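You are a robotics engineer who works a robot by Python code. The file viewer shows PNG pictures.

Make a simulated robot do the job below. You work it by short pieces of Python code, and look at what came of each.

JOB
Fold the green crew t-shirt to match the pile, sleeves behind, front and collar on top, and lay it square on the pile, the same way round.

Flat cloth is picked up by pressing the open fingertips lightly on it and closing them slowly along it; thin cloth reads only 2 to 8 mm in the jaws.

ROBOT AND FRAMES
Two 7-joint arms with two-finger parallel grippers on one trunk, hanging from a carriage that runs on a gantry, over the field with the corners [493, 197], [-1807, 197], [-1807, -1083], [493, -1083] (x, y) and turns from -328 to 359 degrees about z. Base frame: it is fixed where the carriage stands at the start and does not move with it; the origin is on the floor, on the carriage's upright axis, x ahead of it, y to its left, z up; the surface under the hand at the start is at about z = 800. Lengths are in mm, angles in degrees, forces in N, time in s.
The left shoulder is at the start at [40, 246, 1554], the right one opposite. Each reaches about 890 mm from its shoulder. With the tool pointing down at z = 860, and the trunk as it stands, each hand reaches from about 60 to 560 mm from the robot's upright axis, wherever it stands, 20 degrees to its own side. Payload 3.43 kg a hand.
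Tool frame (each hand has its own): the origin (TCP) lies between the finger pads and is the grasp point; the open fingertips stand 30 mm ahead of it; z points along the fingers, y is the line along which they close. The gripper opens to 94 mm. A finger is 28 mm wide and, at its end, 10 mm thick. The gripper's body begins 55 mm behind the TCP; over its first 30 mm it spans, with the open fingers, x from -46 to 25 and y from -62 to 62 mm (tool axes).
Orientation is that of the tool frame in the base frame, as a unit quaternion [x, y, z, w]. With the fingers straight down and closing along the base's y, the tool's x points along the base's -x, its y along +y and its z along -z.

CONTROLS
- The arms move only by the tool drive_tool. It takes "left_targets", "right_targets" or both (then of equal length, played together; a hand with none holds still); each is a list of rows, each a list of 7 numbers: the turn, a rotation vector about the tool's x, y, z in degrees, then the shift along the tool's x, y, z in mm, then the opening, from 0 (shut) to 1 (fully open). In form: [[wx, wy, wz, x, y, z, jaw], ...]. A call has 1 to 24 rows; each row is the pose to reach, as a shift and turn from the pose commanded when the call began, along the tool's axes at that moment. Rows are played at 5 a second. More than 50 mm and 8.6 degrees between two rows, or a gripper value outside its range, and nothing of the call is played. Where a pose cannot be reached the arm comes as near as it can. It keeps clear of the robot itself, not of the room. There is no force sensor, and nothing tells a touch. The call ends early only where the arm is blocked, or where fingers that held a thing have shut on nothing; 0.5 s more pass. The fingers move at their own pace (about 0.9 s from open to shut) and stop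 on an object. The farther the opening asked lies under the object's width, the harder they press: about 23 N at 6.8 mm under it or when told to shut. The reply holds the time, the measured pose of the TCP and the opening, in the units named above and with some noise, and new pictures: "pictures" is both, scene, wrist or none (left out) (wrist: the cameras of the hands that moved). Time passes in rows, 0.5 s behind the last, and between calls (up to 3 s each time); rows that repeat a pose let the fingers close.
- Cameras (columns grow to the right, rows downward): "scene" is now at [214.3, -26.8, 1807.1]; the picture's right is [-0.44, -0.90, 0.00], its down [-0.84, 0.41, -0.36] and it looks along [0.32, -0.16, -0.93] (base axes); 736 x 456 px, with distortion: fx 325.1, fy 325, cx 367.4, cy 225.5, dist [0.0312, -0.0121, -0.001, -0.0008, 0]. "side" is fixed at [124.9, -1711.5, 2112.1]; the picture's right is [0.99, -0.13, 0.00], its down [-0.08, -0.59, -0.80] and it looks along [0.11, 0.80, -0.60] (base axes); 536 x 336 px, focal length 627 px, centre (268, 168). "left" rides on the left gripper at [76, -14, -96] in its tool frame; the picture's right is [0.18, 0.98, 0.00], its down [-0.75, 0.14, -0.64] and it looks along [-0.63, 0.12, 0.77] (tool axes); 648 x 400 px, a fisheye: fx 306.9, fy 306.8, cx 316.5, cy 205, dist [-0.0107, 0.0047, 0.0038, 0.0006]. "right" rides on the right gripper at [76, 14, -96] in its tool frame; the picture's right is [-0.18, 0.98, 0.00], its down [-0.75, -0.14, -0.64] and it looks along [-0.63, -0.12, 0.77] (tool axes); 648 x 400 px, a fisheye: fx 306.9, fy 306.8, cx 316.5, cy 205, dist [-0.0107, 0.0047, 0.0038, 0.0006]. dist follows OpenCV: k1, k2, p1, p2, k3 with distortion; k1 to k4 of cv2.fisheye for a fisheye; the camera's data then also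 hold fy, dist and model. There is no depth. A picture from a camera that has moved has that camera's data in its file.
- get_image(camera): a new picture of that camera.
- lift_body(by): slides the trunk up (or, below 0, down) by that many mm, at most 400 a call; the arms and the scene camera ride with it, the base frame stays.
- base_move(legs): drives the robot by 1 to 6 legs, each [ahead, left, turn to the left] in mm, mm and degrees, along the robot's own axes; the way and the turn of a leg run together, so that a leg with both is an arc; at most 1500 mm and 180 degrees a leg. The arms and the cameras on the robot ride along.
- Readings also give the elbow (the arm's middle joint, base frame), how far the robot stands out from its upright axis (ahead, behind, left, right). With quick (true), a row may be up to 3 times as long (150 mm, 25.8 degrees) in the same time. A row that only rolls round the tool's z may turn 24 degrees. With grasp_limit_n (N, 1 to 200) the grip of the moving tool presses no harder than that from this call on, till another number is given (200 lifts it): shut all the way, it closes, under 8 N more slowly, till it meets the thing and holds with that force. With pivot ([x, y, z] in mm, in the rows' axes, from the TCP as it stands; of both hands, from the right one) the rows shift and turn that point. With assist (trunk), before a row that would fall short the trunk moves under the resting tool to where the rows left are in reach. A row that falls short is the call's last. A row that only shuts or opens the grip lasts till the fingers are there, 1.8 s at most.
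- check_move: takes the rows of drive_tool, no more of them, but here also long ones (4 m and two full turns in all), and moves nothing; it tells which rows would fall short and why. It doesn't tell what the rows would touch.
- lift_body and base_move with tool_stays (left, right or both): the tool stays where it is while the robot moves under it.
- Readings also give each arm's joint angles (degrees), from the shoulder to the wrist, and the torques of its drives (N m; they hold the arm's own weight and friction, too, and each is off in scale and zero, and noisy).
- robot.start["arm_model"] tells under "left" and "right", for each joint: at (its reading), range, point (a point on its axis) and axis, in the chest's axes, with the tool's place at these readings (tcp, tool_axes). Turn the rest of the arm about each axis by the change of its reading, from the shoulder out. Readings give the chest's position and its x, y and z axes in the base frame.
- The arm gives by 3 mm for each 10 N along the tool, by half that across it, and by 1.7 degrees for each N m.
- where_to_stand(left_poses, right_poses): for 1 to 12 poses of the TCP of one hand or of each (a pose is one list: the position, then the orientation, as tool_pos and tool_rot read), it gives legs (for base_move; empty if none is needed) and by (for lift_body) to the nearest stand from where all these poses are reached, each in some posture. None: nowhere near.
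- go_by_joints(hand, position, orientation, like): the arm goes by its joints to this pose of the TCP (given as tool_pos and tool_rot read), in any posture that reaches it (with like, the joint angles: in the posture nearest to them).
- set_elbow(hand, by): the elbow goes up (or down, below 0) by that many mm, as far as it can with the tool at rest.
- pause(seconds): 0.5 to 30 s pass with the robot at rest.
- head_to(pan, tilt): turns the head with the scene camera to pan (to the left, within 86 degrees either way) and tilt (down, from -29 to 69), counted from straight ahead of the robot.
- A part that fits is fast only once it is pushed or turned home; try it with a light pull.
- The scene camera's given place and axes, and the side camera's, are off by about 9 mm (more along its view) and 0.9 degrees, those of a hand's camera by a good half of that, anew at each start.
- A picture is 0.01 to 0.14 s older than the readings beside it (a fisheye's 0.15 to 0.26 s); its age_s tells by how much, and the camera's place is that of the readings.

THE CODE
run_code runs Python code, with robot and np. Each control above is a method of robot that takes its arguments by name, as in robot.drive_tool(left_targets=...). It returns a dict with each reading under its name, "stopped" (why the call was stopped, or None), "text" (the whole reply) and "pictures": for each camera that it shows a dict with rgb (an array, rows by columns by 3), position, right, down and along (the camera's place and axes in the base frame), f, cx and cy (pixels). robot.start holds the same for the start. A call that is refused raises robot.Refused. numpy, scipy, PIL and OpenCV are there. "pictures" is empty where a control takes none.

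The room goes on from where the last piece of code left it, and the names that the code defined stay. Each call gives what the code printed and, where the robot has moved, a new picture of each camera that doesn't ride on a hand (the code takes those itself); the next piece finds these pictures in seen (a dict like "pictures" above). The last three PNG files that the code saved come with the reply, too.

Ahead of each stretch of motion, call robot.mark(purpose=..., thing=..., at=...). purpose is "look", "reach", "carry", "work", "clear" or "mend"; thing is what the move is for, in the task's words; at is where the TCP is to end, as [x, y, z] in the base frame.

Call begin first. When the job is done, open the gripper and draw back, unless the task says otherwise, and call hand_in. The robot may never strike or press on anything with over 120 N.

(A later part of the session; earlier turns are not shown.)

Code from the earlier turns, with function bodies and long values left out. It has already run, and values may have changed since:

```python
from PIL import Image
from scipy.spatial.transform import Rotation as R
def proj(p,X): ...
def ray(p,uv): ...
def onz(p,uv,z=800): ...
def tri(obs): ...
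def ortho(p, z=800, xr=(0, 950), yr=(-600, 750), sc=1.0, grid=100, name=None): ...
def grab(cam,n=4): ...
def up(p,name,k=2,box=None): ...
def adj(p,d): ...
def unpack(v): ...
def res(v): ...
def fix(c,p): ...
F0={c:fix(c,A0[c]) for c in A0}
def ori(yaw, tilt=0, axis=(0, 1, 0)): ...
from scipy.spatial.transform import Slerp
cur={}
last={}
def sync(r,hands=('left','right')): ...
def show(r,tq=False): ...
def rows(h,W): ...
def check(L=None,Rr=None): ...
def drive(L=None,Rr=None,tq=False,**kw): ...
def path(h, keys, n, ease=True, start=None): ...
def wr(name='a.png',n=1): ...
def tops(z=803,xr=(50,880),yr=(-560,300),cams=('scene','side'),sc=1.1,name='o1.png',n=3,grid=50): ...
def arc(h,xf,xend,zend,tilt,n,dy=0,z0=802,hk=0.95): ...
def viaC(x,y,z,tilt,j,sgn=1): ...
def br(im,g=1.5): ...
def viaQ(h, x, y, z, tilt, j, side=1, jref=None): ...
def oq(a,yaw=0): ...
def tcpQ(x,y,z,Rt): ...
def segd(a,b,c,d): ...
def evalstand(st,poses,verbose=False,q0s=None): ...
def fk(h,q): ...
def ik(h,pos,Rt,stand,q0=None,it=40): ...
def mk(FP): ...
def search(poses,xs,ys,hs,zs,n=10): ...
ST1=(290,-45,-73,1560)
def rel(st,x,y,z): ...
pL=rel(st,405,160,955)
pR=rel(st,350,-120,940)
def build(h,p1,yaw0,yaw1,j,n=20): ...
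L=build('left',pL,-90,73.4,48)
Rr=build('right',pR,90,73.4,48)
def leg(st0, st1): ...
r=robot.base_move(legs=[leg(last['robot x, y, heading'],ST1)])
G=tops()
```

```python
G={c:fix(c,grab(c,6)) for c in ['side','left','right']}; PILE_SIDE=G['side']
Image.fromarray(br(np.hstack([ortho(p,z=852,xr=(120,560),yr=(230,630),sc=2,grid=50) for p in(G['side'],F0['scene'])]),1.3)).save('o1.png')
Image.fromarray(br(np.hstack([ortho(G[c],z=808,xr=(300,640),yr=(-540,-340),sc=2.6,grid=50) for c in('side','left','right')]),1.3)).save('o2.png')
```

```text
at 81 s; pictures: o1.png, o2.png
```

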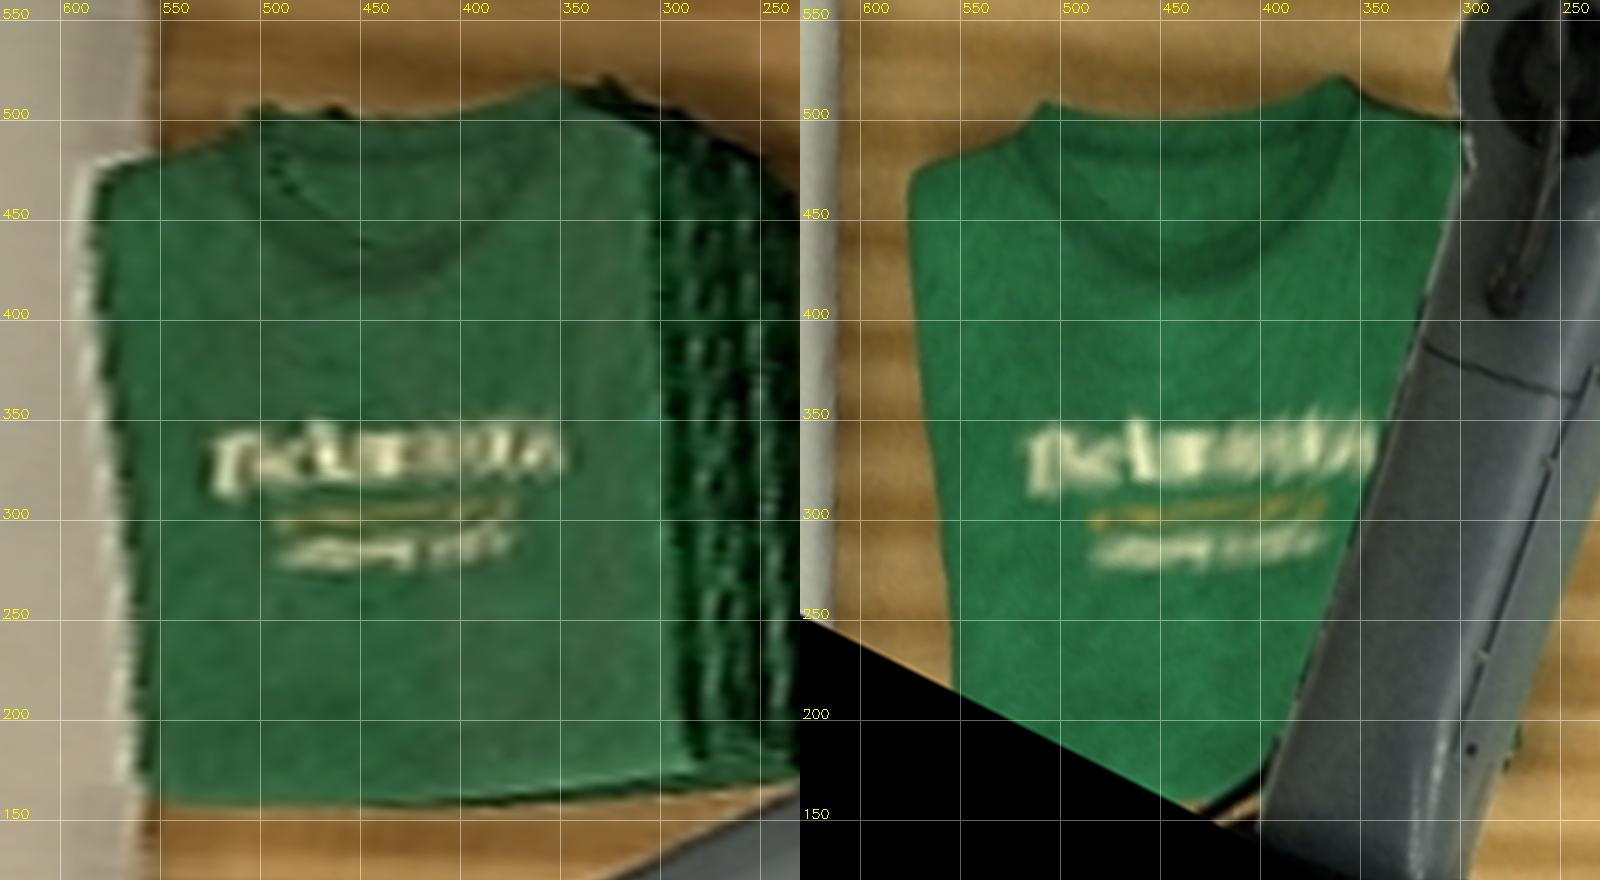

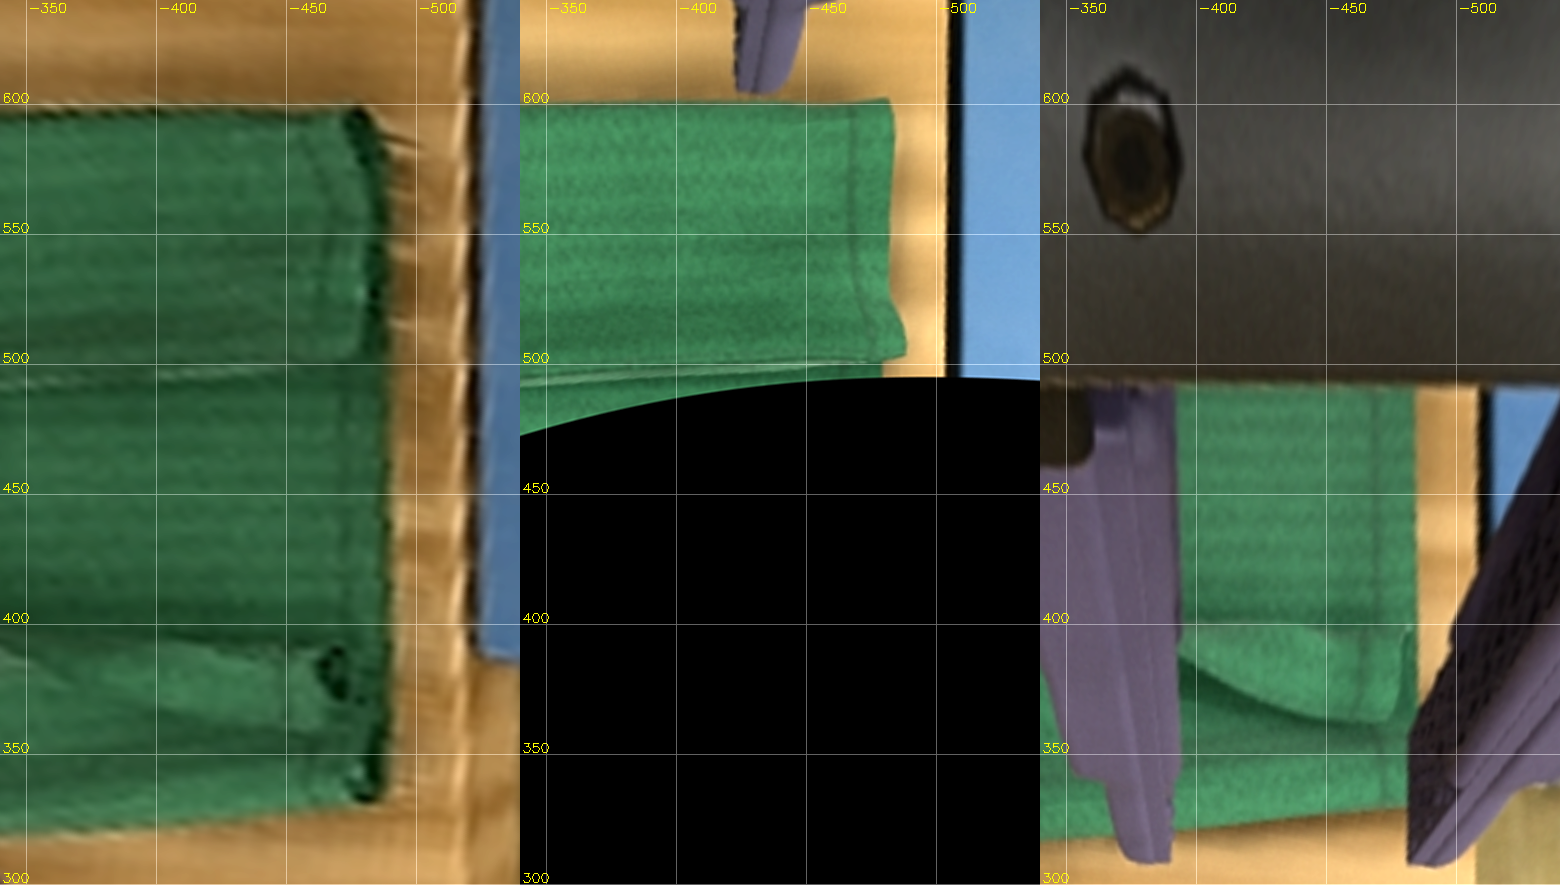

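```python
def vq(x,y,z,a,j,side=0,jref=None,yaw=0):
    # point on the tip plane: side=+1 inner face of the finger on tool +y, -1 the other, 0 the middle
    Rt=ori(yaw)*R.from_euler('x',-a,degrees=True)
    return (np.array([x,y,z],float)-Rt.apply([0,side*(j if jref is None else jref)/2,30.]),Rt,j)
print(vq(0,0,0,-30,0)[1].apply([0,0,1]),oq(-30).apply([0,0,1]))
L=path('left',[vq(578,-448,860,0,48),vq(580,-452,822,0,48)],6); Rr=path('right',[vq(338,-448,860,0,48),vq(346,-452,822,0,48)],6)
L+=[vq(580,-452,z,0,48) for z in(811,805,801.5)]; Rr+=[vq(346,-452,z,0,48) for z in(811,805,801.5)]
check(L,Rr)
r=drive(L,Rr,tq=True); print(r['left_elbow'])
W=wr()
```

```text
[ 0.  -0.5 -0.9] [ 0.  -0.5 -0.9]
every row is in reach
t 83.3 stopped None base [290.5, -44.6, -73.6] chest 1559.0
  left [ 579.9 -455.2  834.4] err [-0.1 -3.2  2.9] [-0.3  0.   0. ] w 47.7 q [ 24.  -7.  -4.  28.   7. -53.  74.] tq [11.92, -3.7, -0.13, 4.32, -0.13, 0.12, 0.1]
  right [ 347.  -453.6  834.3] err [ 1.  -1.6  2.8] [ 0.  -0.3  0. ] w 47.0 q [ 20.  -1. -40.  40. -20. -54. -19.] tq [11.04, -2.77, 0.6, 5.39, 0.12, 0.27, -0.02]
[543.0, -186.0, 1265.0]
at 83 s; pictures: scene, side, a.png
```

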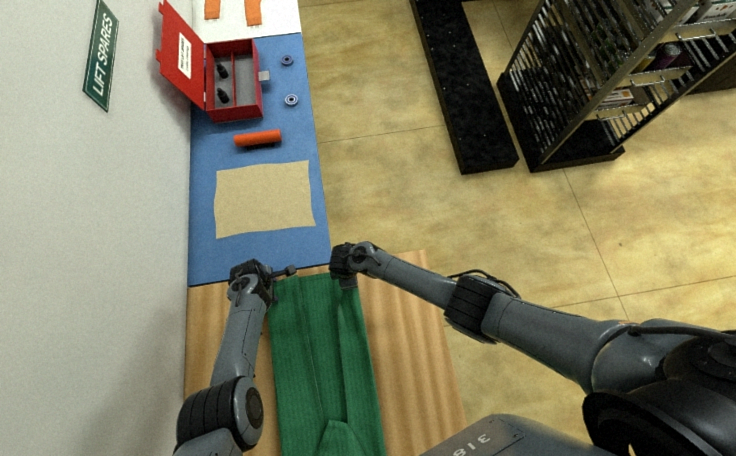

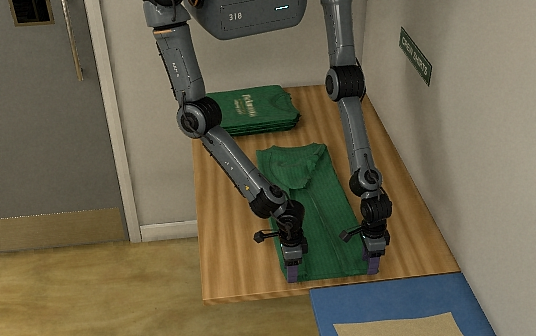

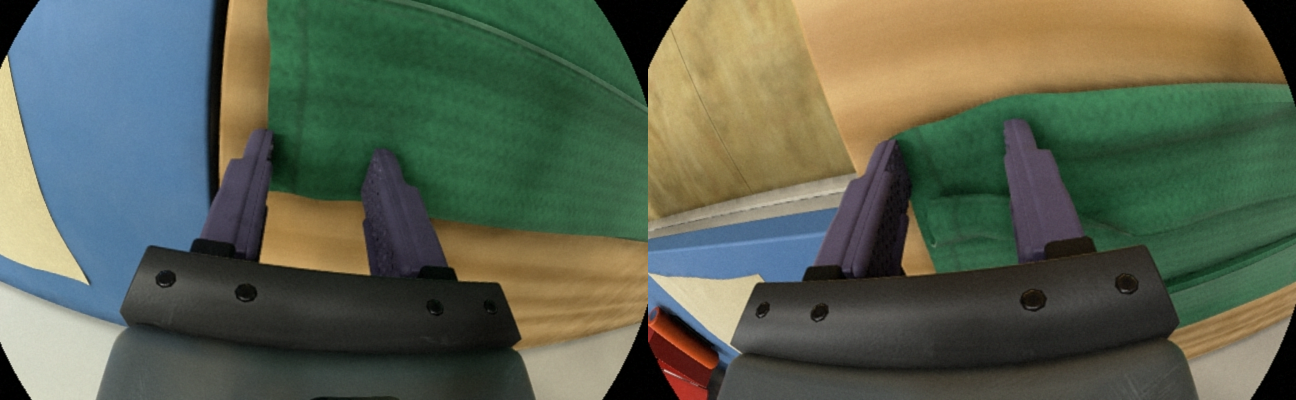

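```python
robot.mark(purpose='work',thing='pinch both hem corners of the green t-shirt',at=[580,-426,832])
js=[43,38,33,28,23,18,12,0,0]
L=[vq(580,-450,809,0,48),vq(580,-446,808,0,48),vq(580,-446,802,0,48)]+[vq(580,-422,802,0,j,1,max(j,6)) for j in js]
Rr=[vq(346,-452,802,0,48)]*3+[vq(346,-428,802,0,j,1,max(j,6)) for j in js]
r=drive(L,Rr,tq=True)
W=wr(); G=tops(); up(G['side'],'b.png',5,(170,70,480,320))
```

```text
t 85.8 stopped None base [290.5, -44.7, -73.6] chest 1558.8
  left [ 579.8 -429.4  834.6] err [-0.2 -4.4  2.6] [-0.6  0.1  0. ] w 8.3 q [ 16.  -6.  -4.  42.   8. -57.  72.] tq [9.24, -2.23, -0.16, 4.25, 0.14, -0.5, 0.15]
  right [ 347.2 -434.1  834.3] err [ 1.2 -3.1  2.3] [-0.1 -0.3  0.1] w 3.5 q [ 16.   0. -41.  46. -20. -56. -17.] tq [9.61, -3.02, 0.11, 4.79, -0.15, -0.1, -0.05]
at 86 s; pictures: scene, side, a.png, o1.png, b.png
```

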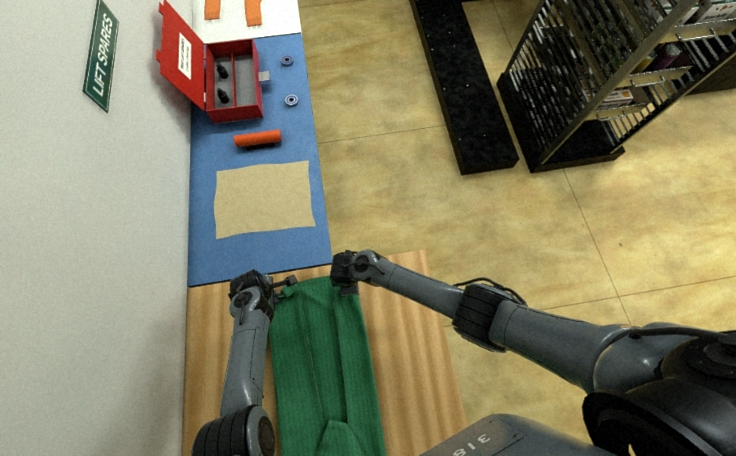

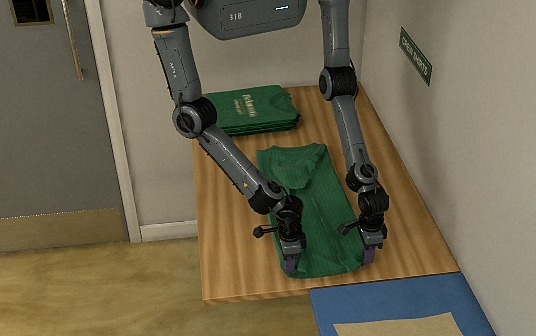

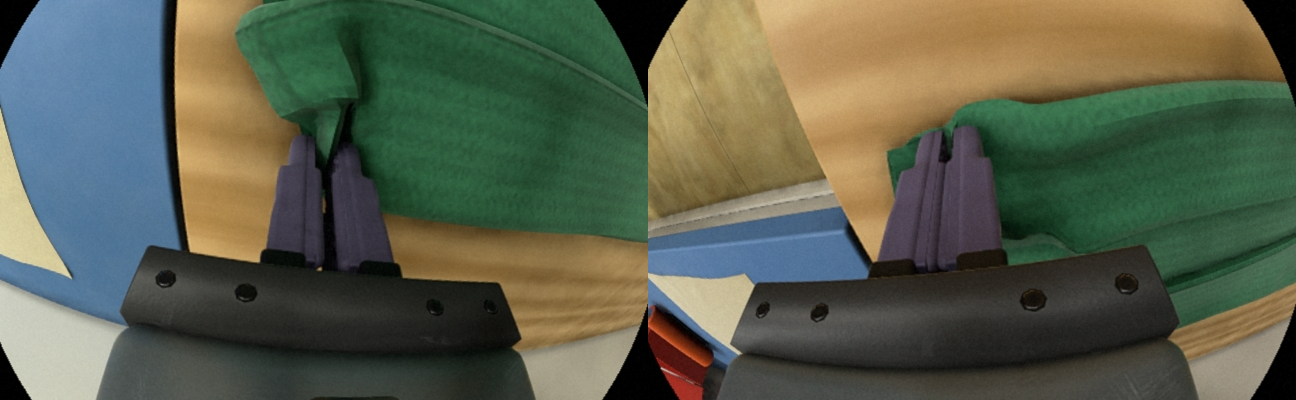

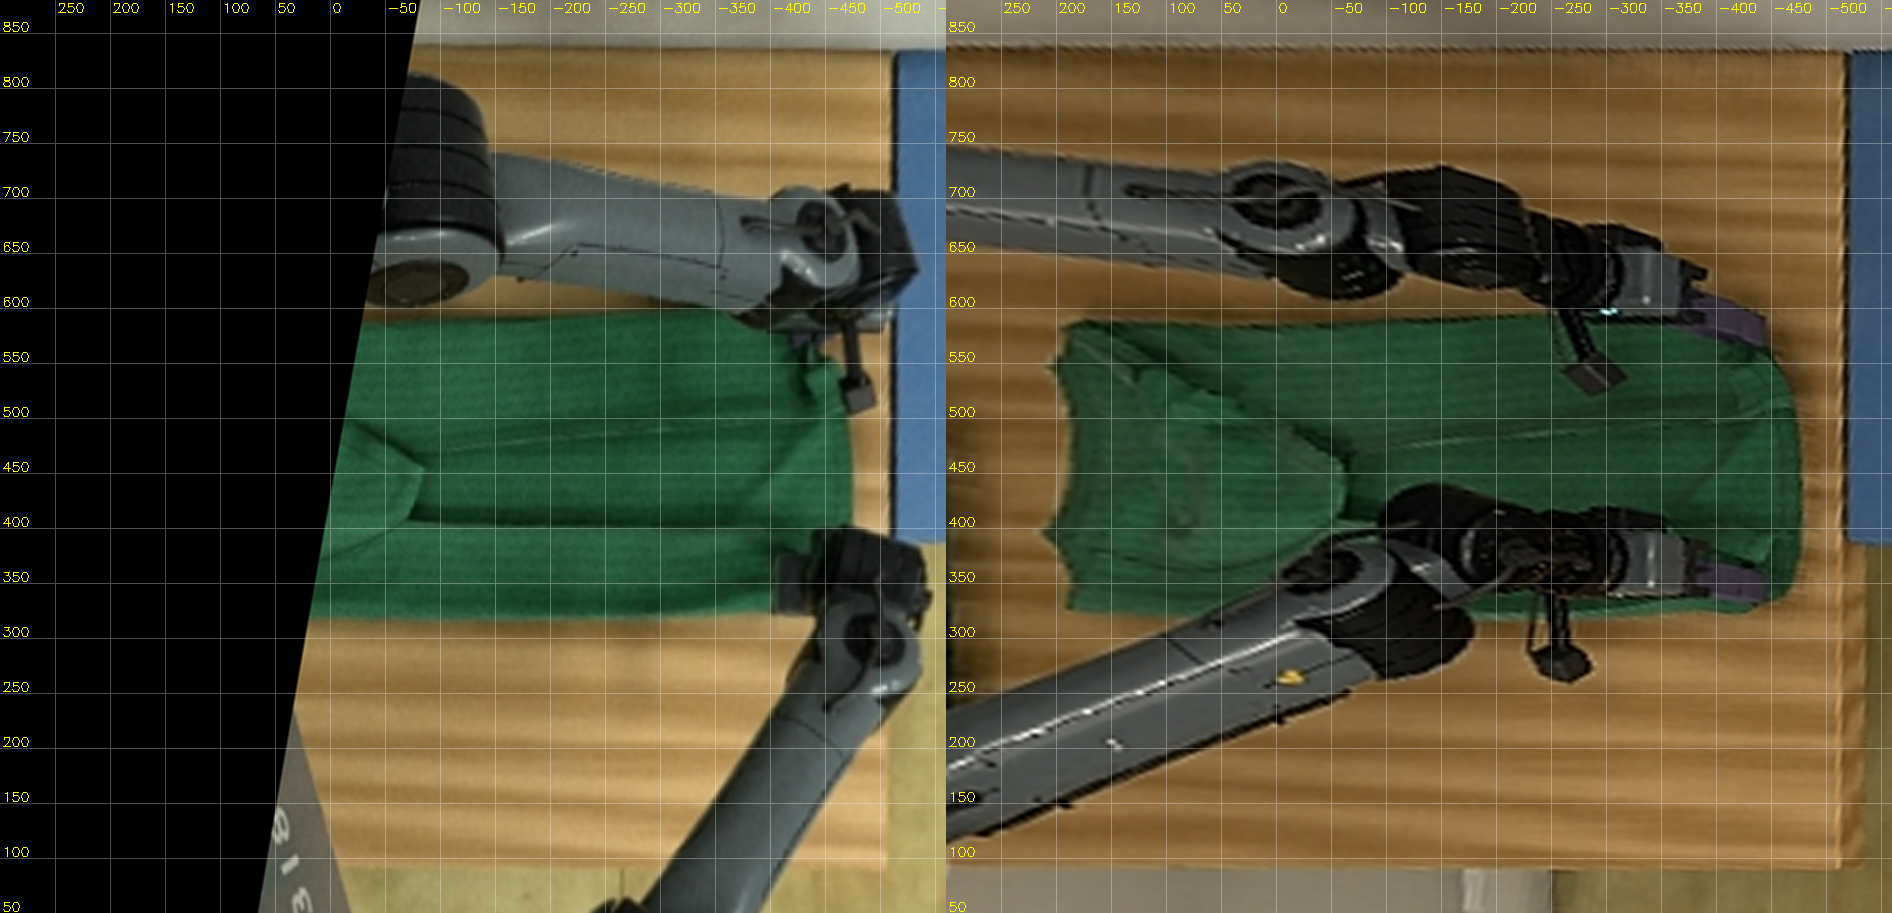

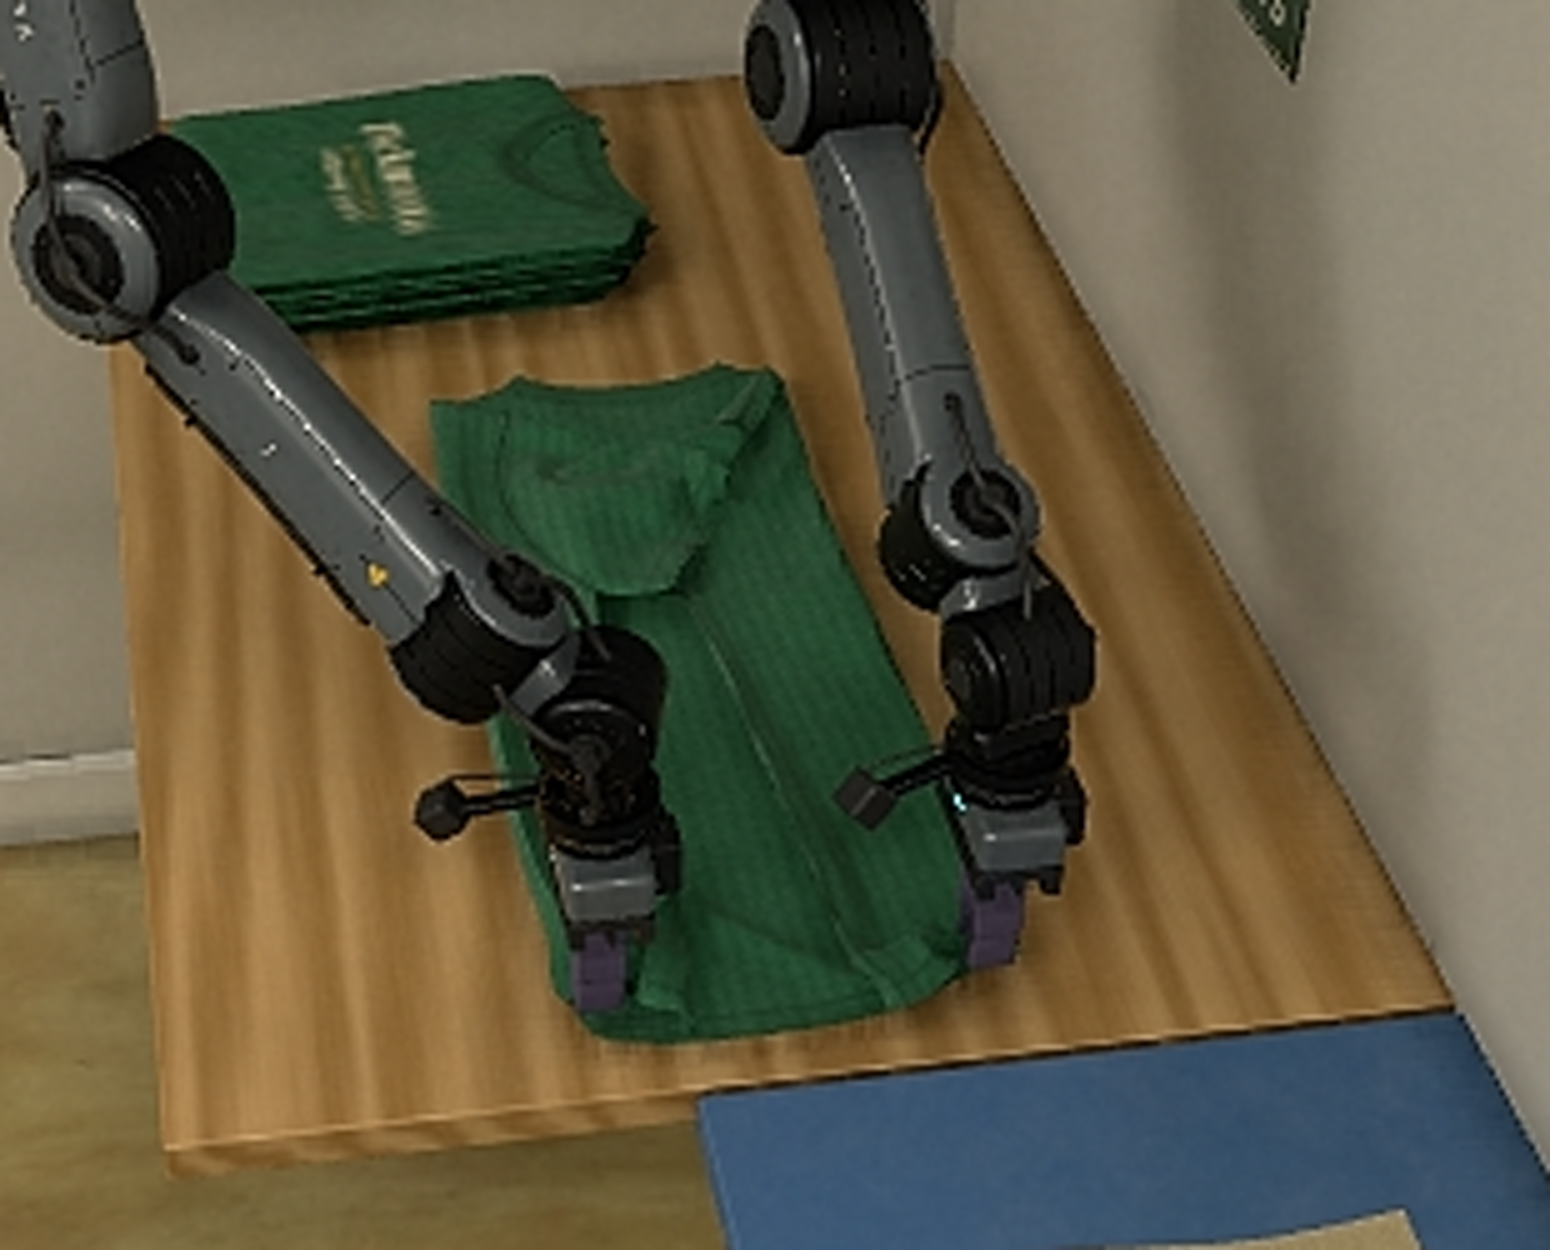

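```python
L=path('left',[vq(579,-408,850,-4,0),vq(577,-345,935,-12,0),vq(575,-265,1000,-20,0)],11)
Rr=path('right',[vq(345,-412,850,-4,0),vq(343,-349,935,-12,0),vq(341,-269,1000,-20,0)],11)
check(L,Rr)
robot.mark(purpose='work',thing='fold the hem of the green t-shirt up to its shoulders',at=[569,120,870])
r=drive(L,Rr); print(r['left_elbow'],r['stands out'])
W=wr(); G=tops(); up(G['side'],'b.png',5,(170,70,480,320))
```

```text
every row is in reach
t 89.3 stopped None base [290.5, -44.7, -73.6] chest 1558.9
  left [ 574.4 -256.1 1027.7] err [-0.6 -1.4 -0.5] [-0.1 -0.  -0.2] w 7.7 q [-36.  -9.   5. 122. -10. -66.  74.]
  right [ 340.9 -258.9 1028.5] err [-0.1 -0.2  0.3] [-0.   0.1  0.1] w 2.9 q [ 20.  23. -92. 111.   2. -93.  15.]
[437.0, 137.0, 1271.0] [310.0, 200.0, 310.0, 410.0]
at 92 s; pictures: scene, side, a.png, o1.png, b.png
```

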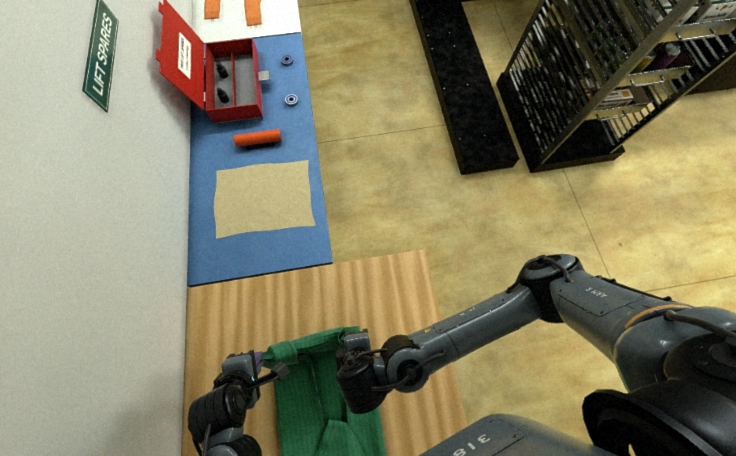

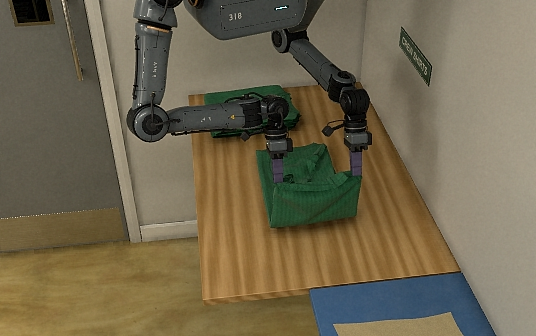

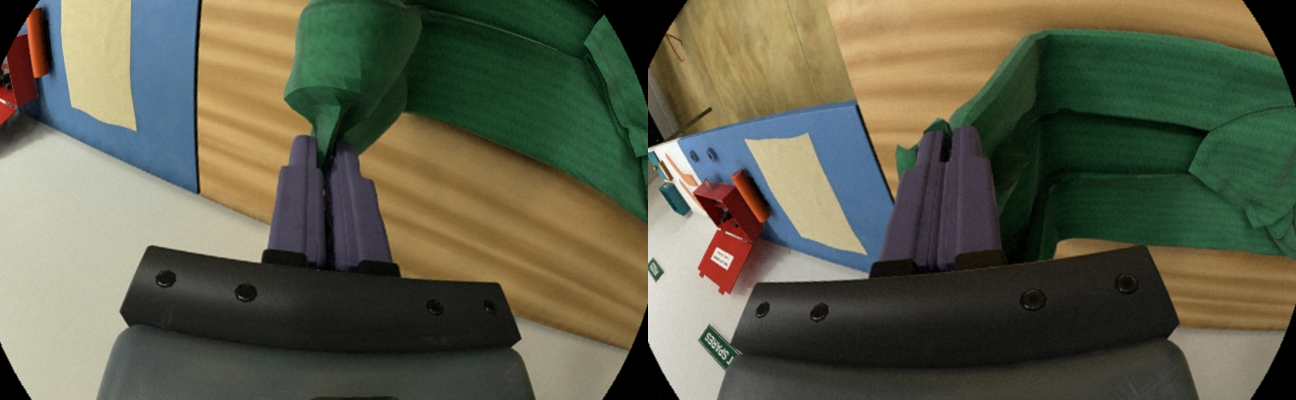

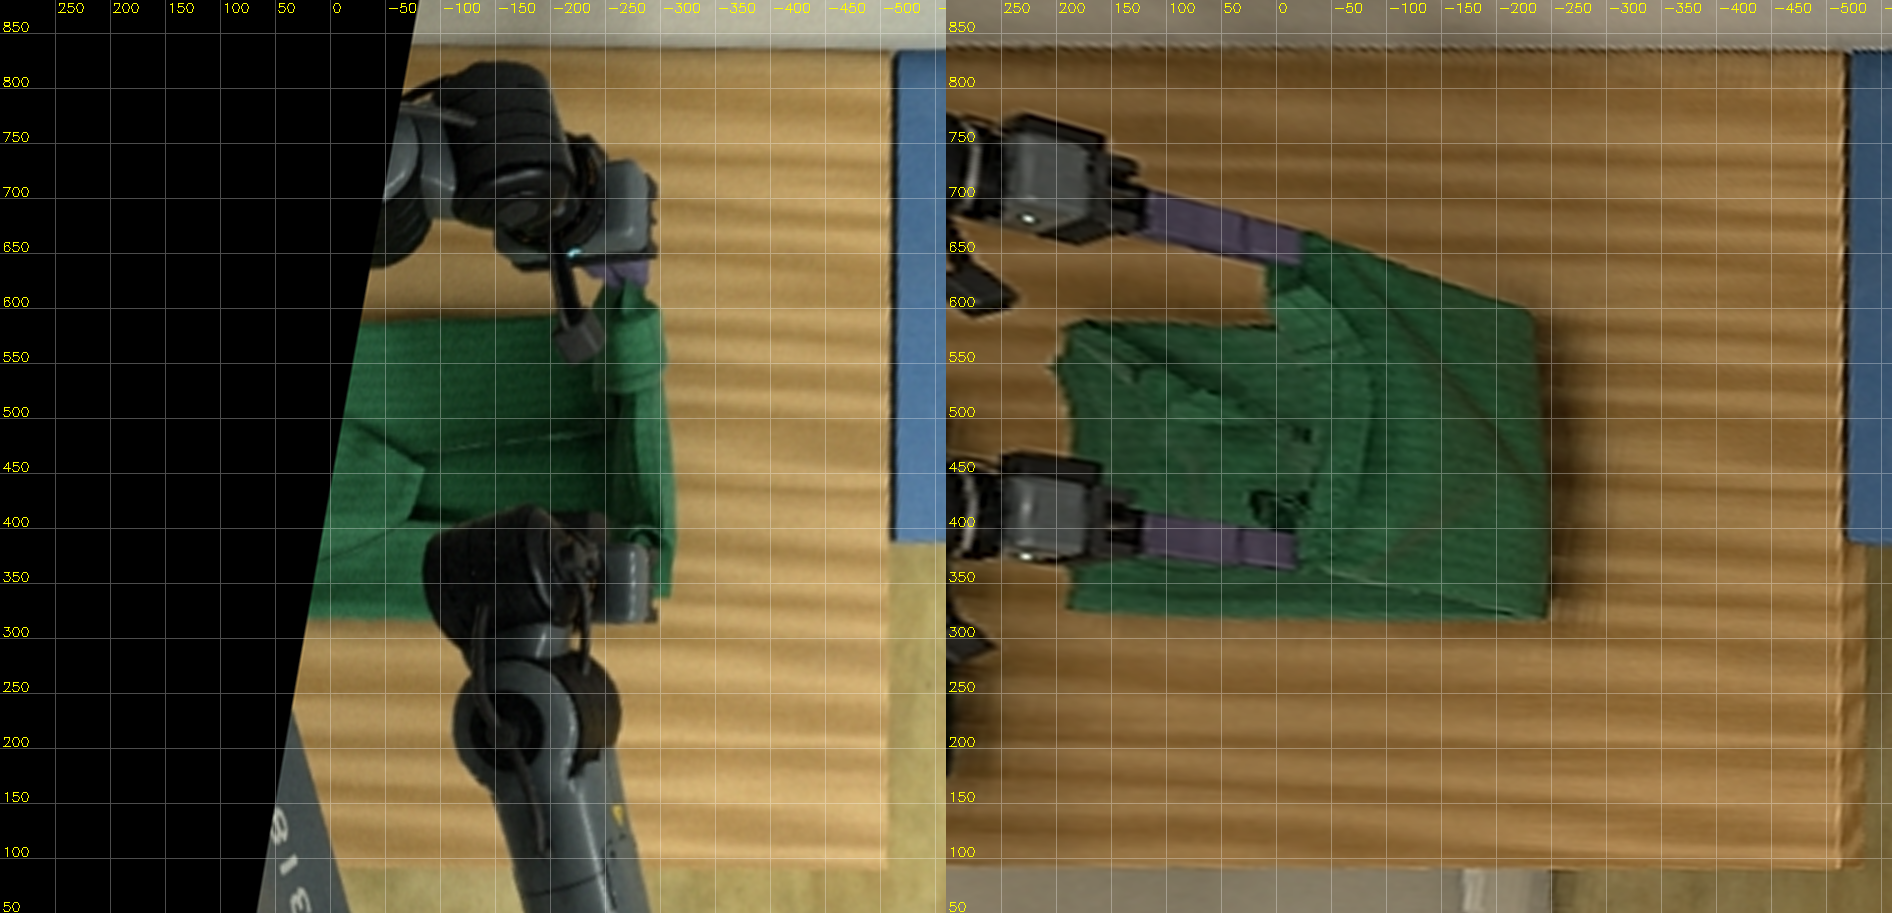

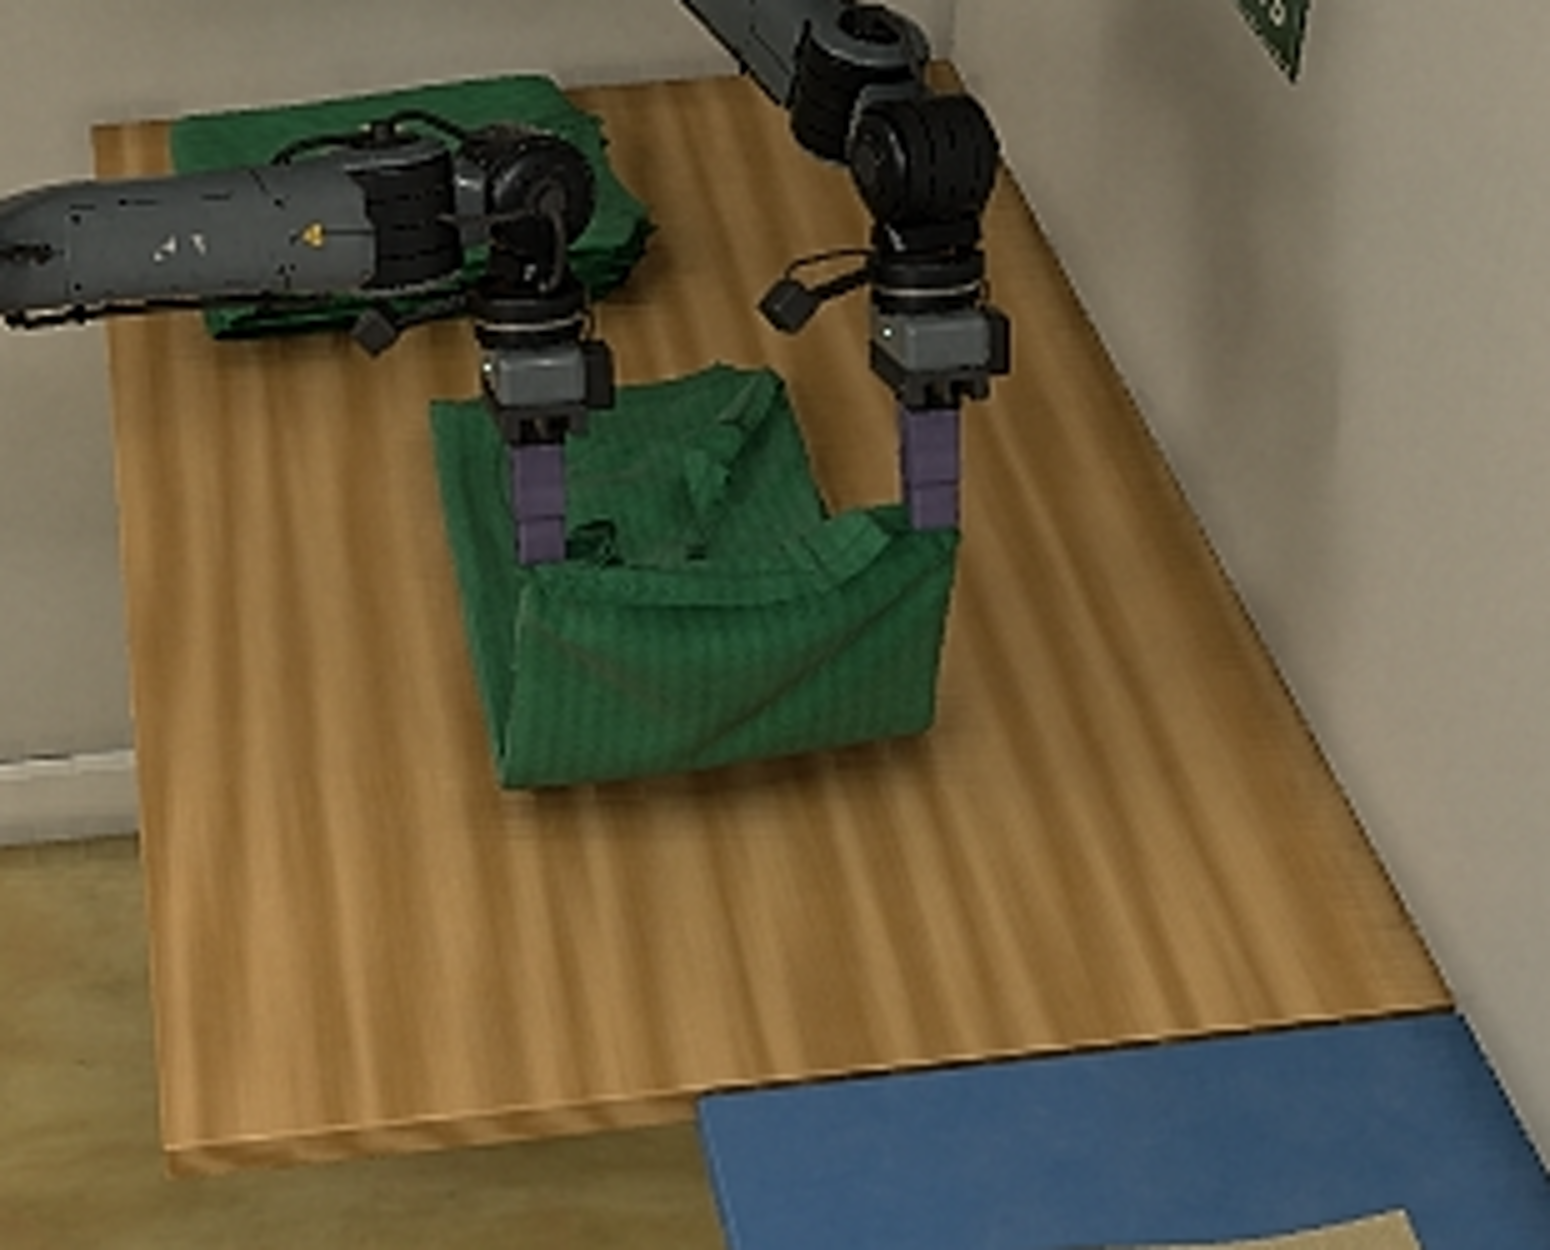

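```python
b=last['robot x, y, heading']
r=robot.base_move(legs=[leg(b,(b[0],b[1]+200,b[2]))]); sync(r); show(r)
L=path('left',[vq(573,20,930,-32,0),vq(571,98,848,-42,0)],9)
Rr=path('right',[vq(336,16,930,-32,0),vq(333,96,846,-42,0)],9)
check(L,Rr)
r=drive(L,Rr); print(r['left_elbow'],r['stands out'])
W=wr(); G=tops(); up(G['side'],'b.png',5,(170,70,480,320))
```

```text
t 94.8 stopped None base [294.0, 152.4, -73.4] chest 1559.1
  left [ 574.6  -56.1 1027.8] err [0. 0. 0.] [0. 0. 0.] w 7.4 q [-36.  -7.   4. 122. -12. -66.  77.]
  right [ 341.2  -59.3 1028.4] err [0. 0. 0.] [0. 0. 0.] w 2.9 q [ 20.  23. -92. 111.   2. -93.  15.]
right hand would fall short: row 9 (row 9: the arm would meet the robot's body; short by 19.0 mm and 2.0 degrees; the last pose is in reach with the trunk moved by -50.0 mm; with assist the robot looks for a place from which the rows are in reach)
t 97.4 stopped None base [294.0, 152.9, -73.4] chest 1559.2
  left [571.  118.4 869.8] err [ 0.   0.3 -0.5] [ 0.1  0.2 -0.1] w 7.0 q [-48.  -4.  17.  85. -28.   2.  72.]
  right [333.2 104.1 882.4] err [  0.2 -12.   14.1] [ 1.3 -0.1  0. ] w 2.9 q [  18.   -9. -140.   65.    9.  -94.   54.]
[459.0, 403.0, 1309.0] [270.0, 270.0, 360.0, 310.0]
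at 98 s; pictures: scene, side, a.png, o1.png, b.png
```

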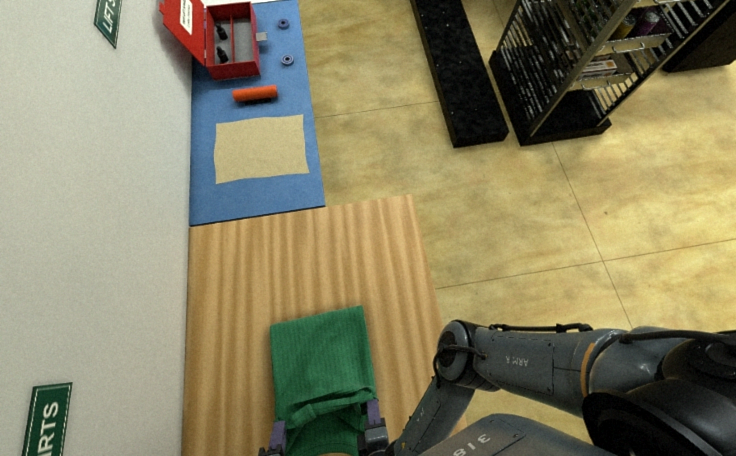

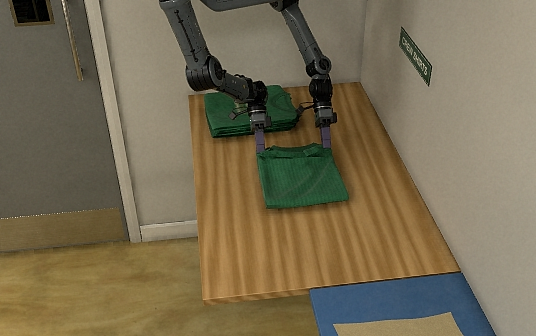

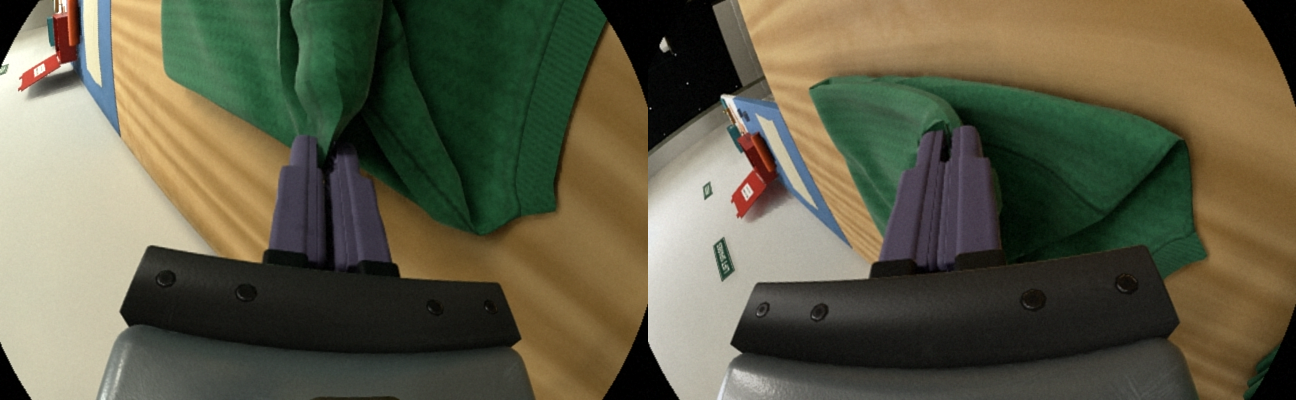

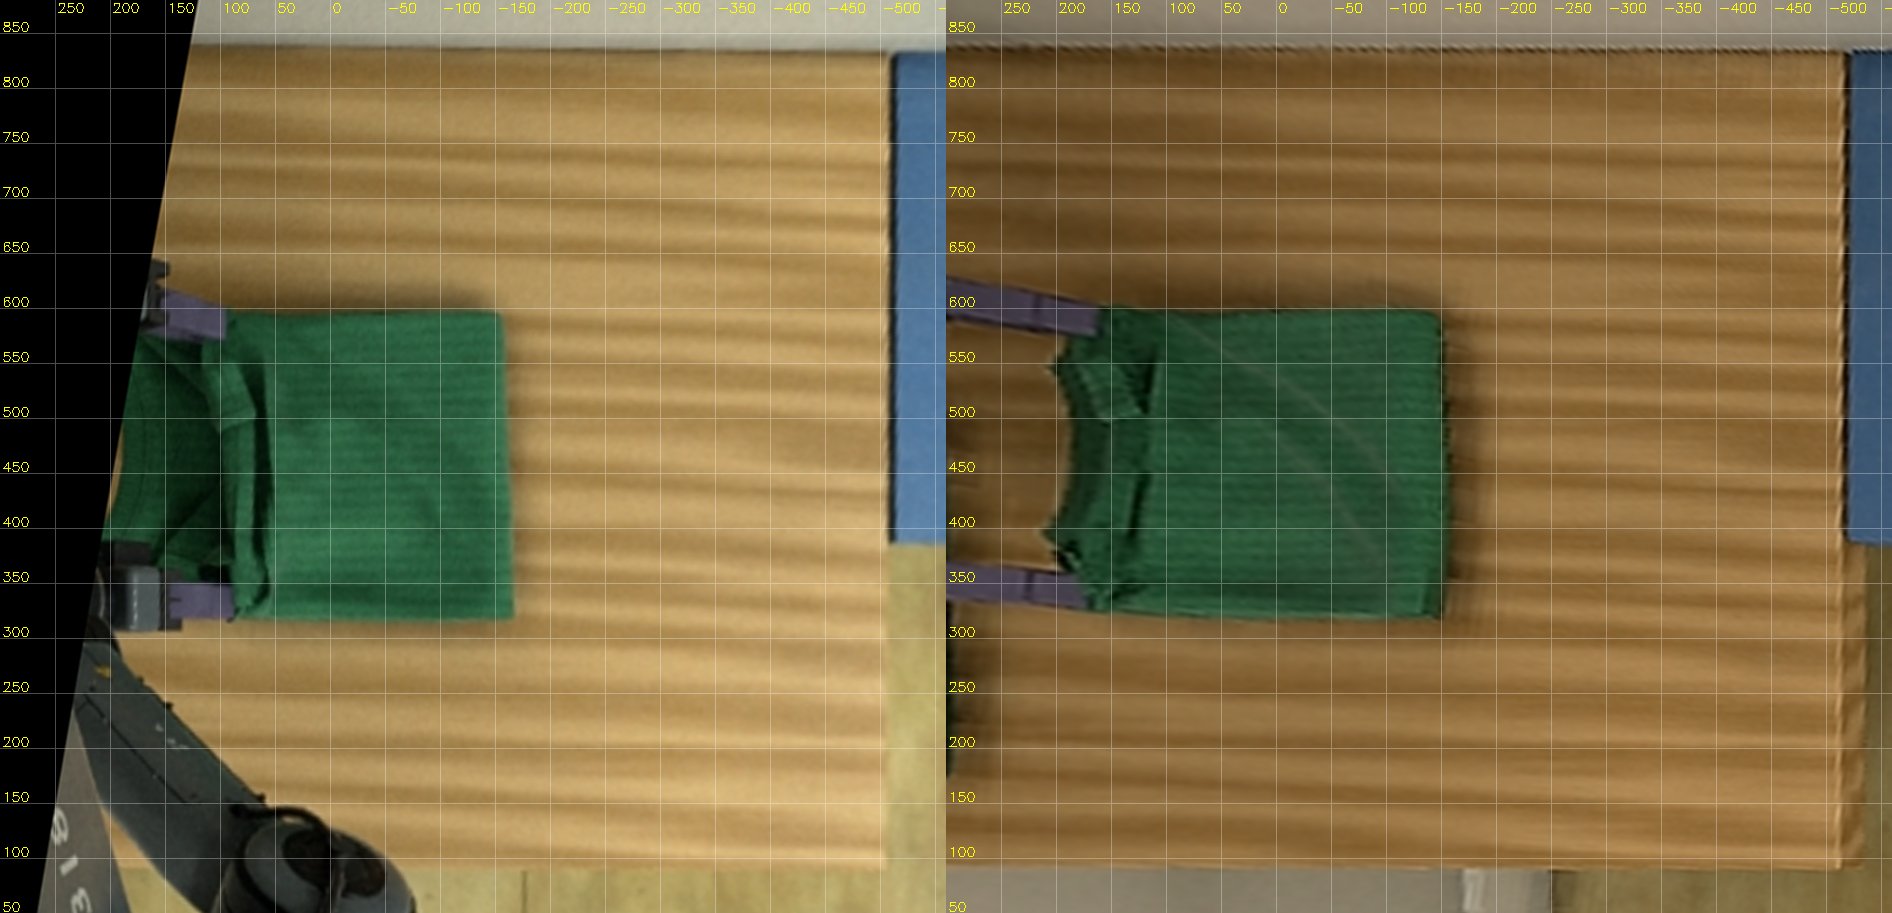

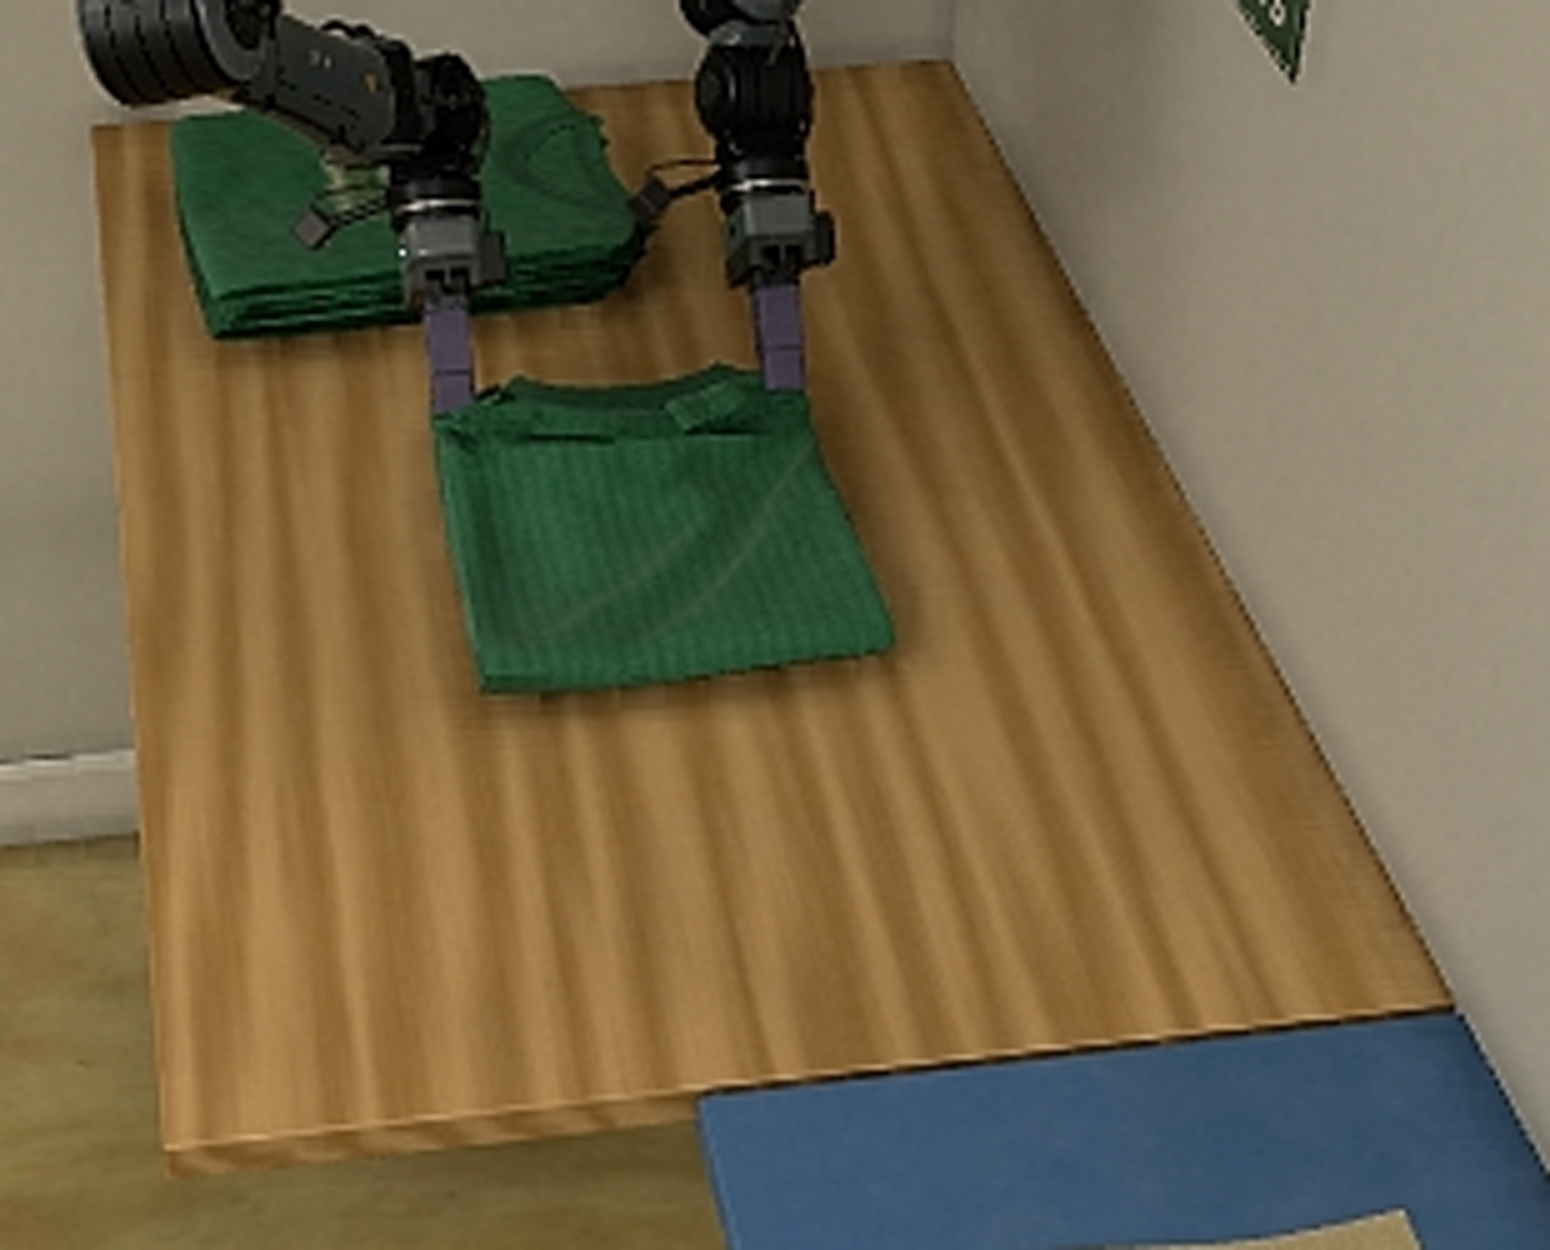

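```python
b=last['robot x, y, heading']
r=robot.base_move(legs=[leg(b,(b[0],b[1]+22,b[2]))]); sync(r); show(r)
r=robot.lift_body(by=-20); sync(r); show(r)
Q={h:cur[h][0]+cur[h][1].apply([0,0,30]) for h in cur}; print(Q)
L=[vq(Q['left'][0],Q['left'][1]+d,Q['left'][2]+e,-42,j) for j,d,e in((14,0,0),(24,1,2),(30,2,5))]
Rr=[vq(Q['right'][0],Q['right'][1]+d,Q['right'][2]-e,a,j) for j,d,e,a in((12,3,2,-39),(24,6,3,-37),(30,8,3,-35))]
L+=path('left',[vq(571,165,836,-22,30),vq(571,175,890,-6,36)],8,start=L[-1])
Rr+=path('right',[vq(335,152,838,-18,30),vq(337,160,890,-6,36)],8,start=Rr[-1])
check(L,Rr)
G=tops()
```

```text
t 98.7 stopped None base [293.5, 175.5, -73.6] chest 1559.2
  left [571.2 140.6 870.1] err [0. 0. 0.] [0. 0. 0.] w 7.0 q [-48.  -4.  17.  85. -28.   2.  72.]
  right [333.4 126.2 882.5] err [0. 0. 0.] [0. 0. 0.] w 2.9 q [  18.   -9. -140.   65.    9.  -94.   54.]
t 99.8 stopped None base [293.5, 175.6, -73.6] chest 1539.2
  left [571.1 140.6 850.4] err [0. 0. 0.] [0. 0. 0.] w 7.0 q [-48.  -4.  17.  85. -28.   2.  72.]
  right [333.  126.1 862.7] err [0. 0. 0.] [0. 0. 0.] w 2.9 q [  18.   -9. -140.   65.    9.  -94.   54.]
{'left': array([571. , 120.6, 828. ]), 'right': array([333. , 106.6, 839.9])}
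every row is in reach
at 100 s; pictures: scene, side, o1.png
```

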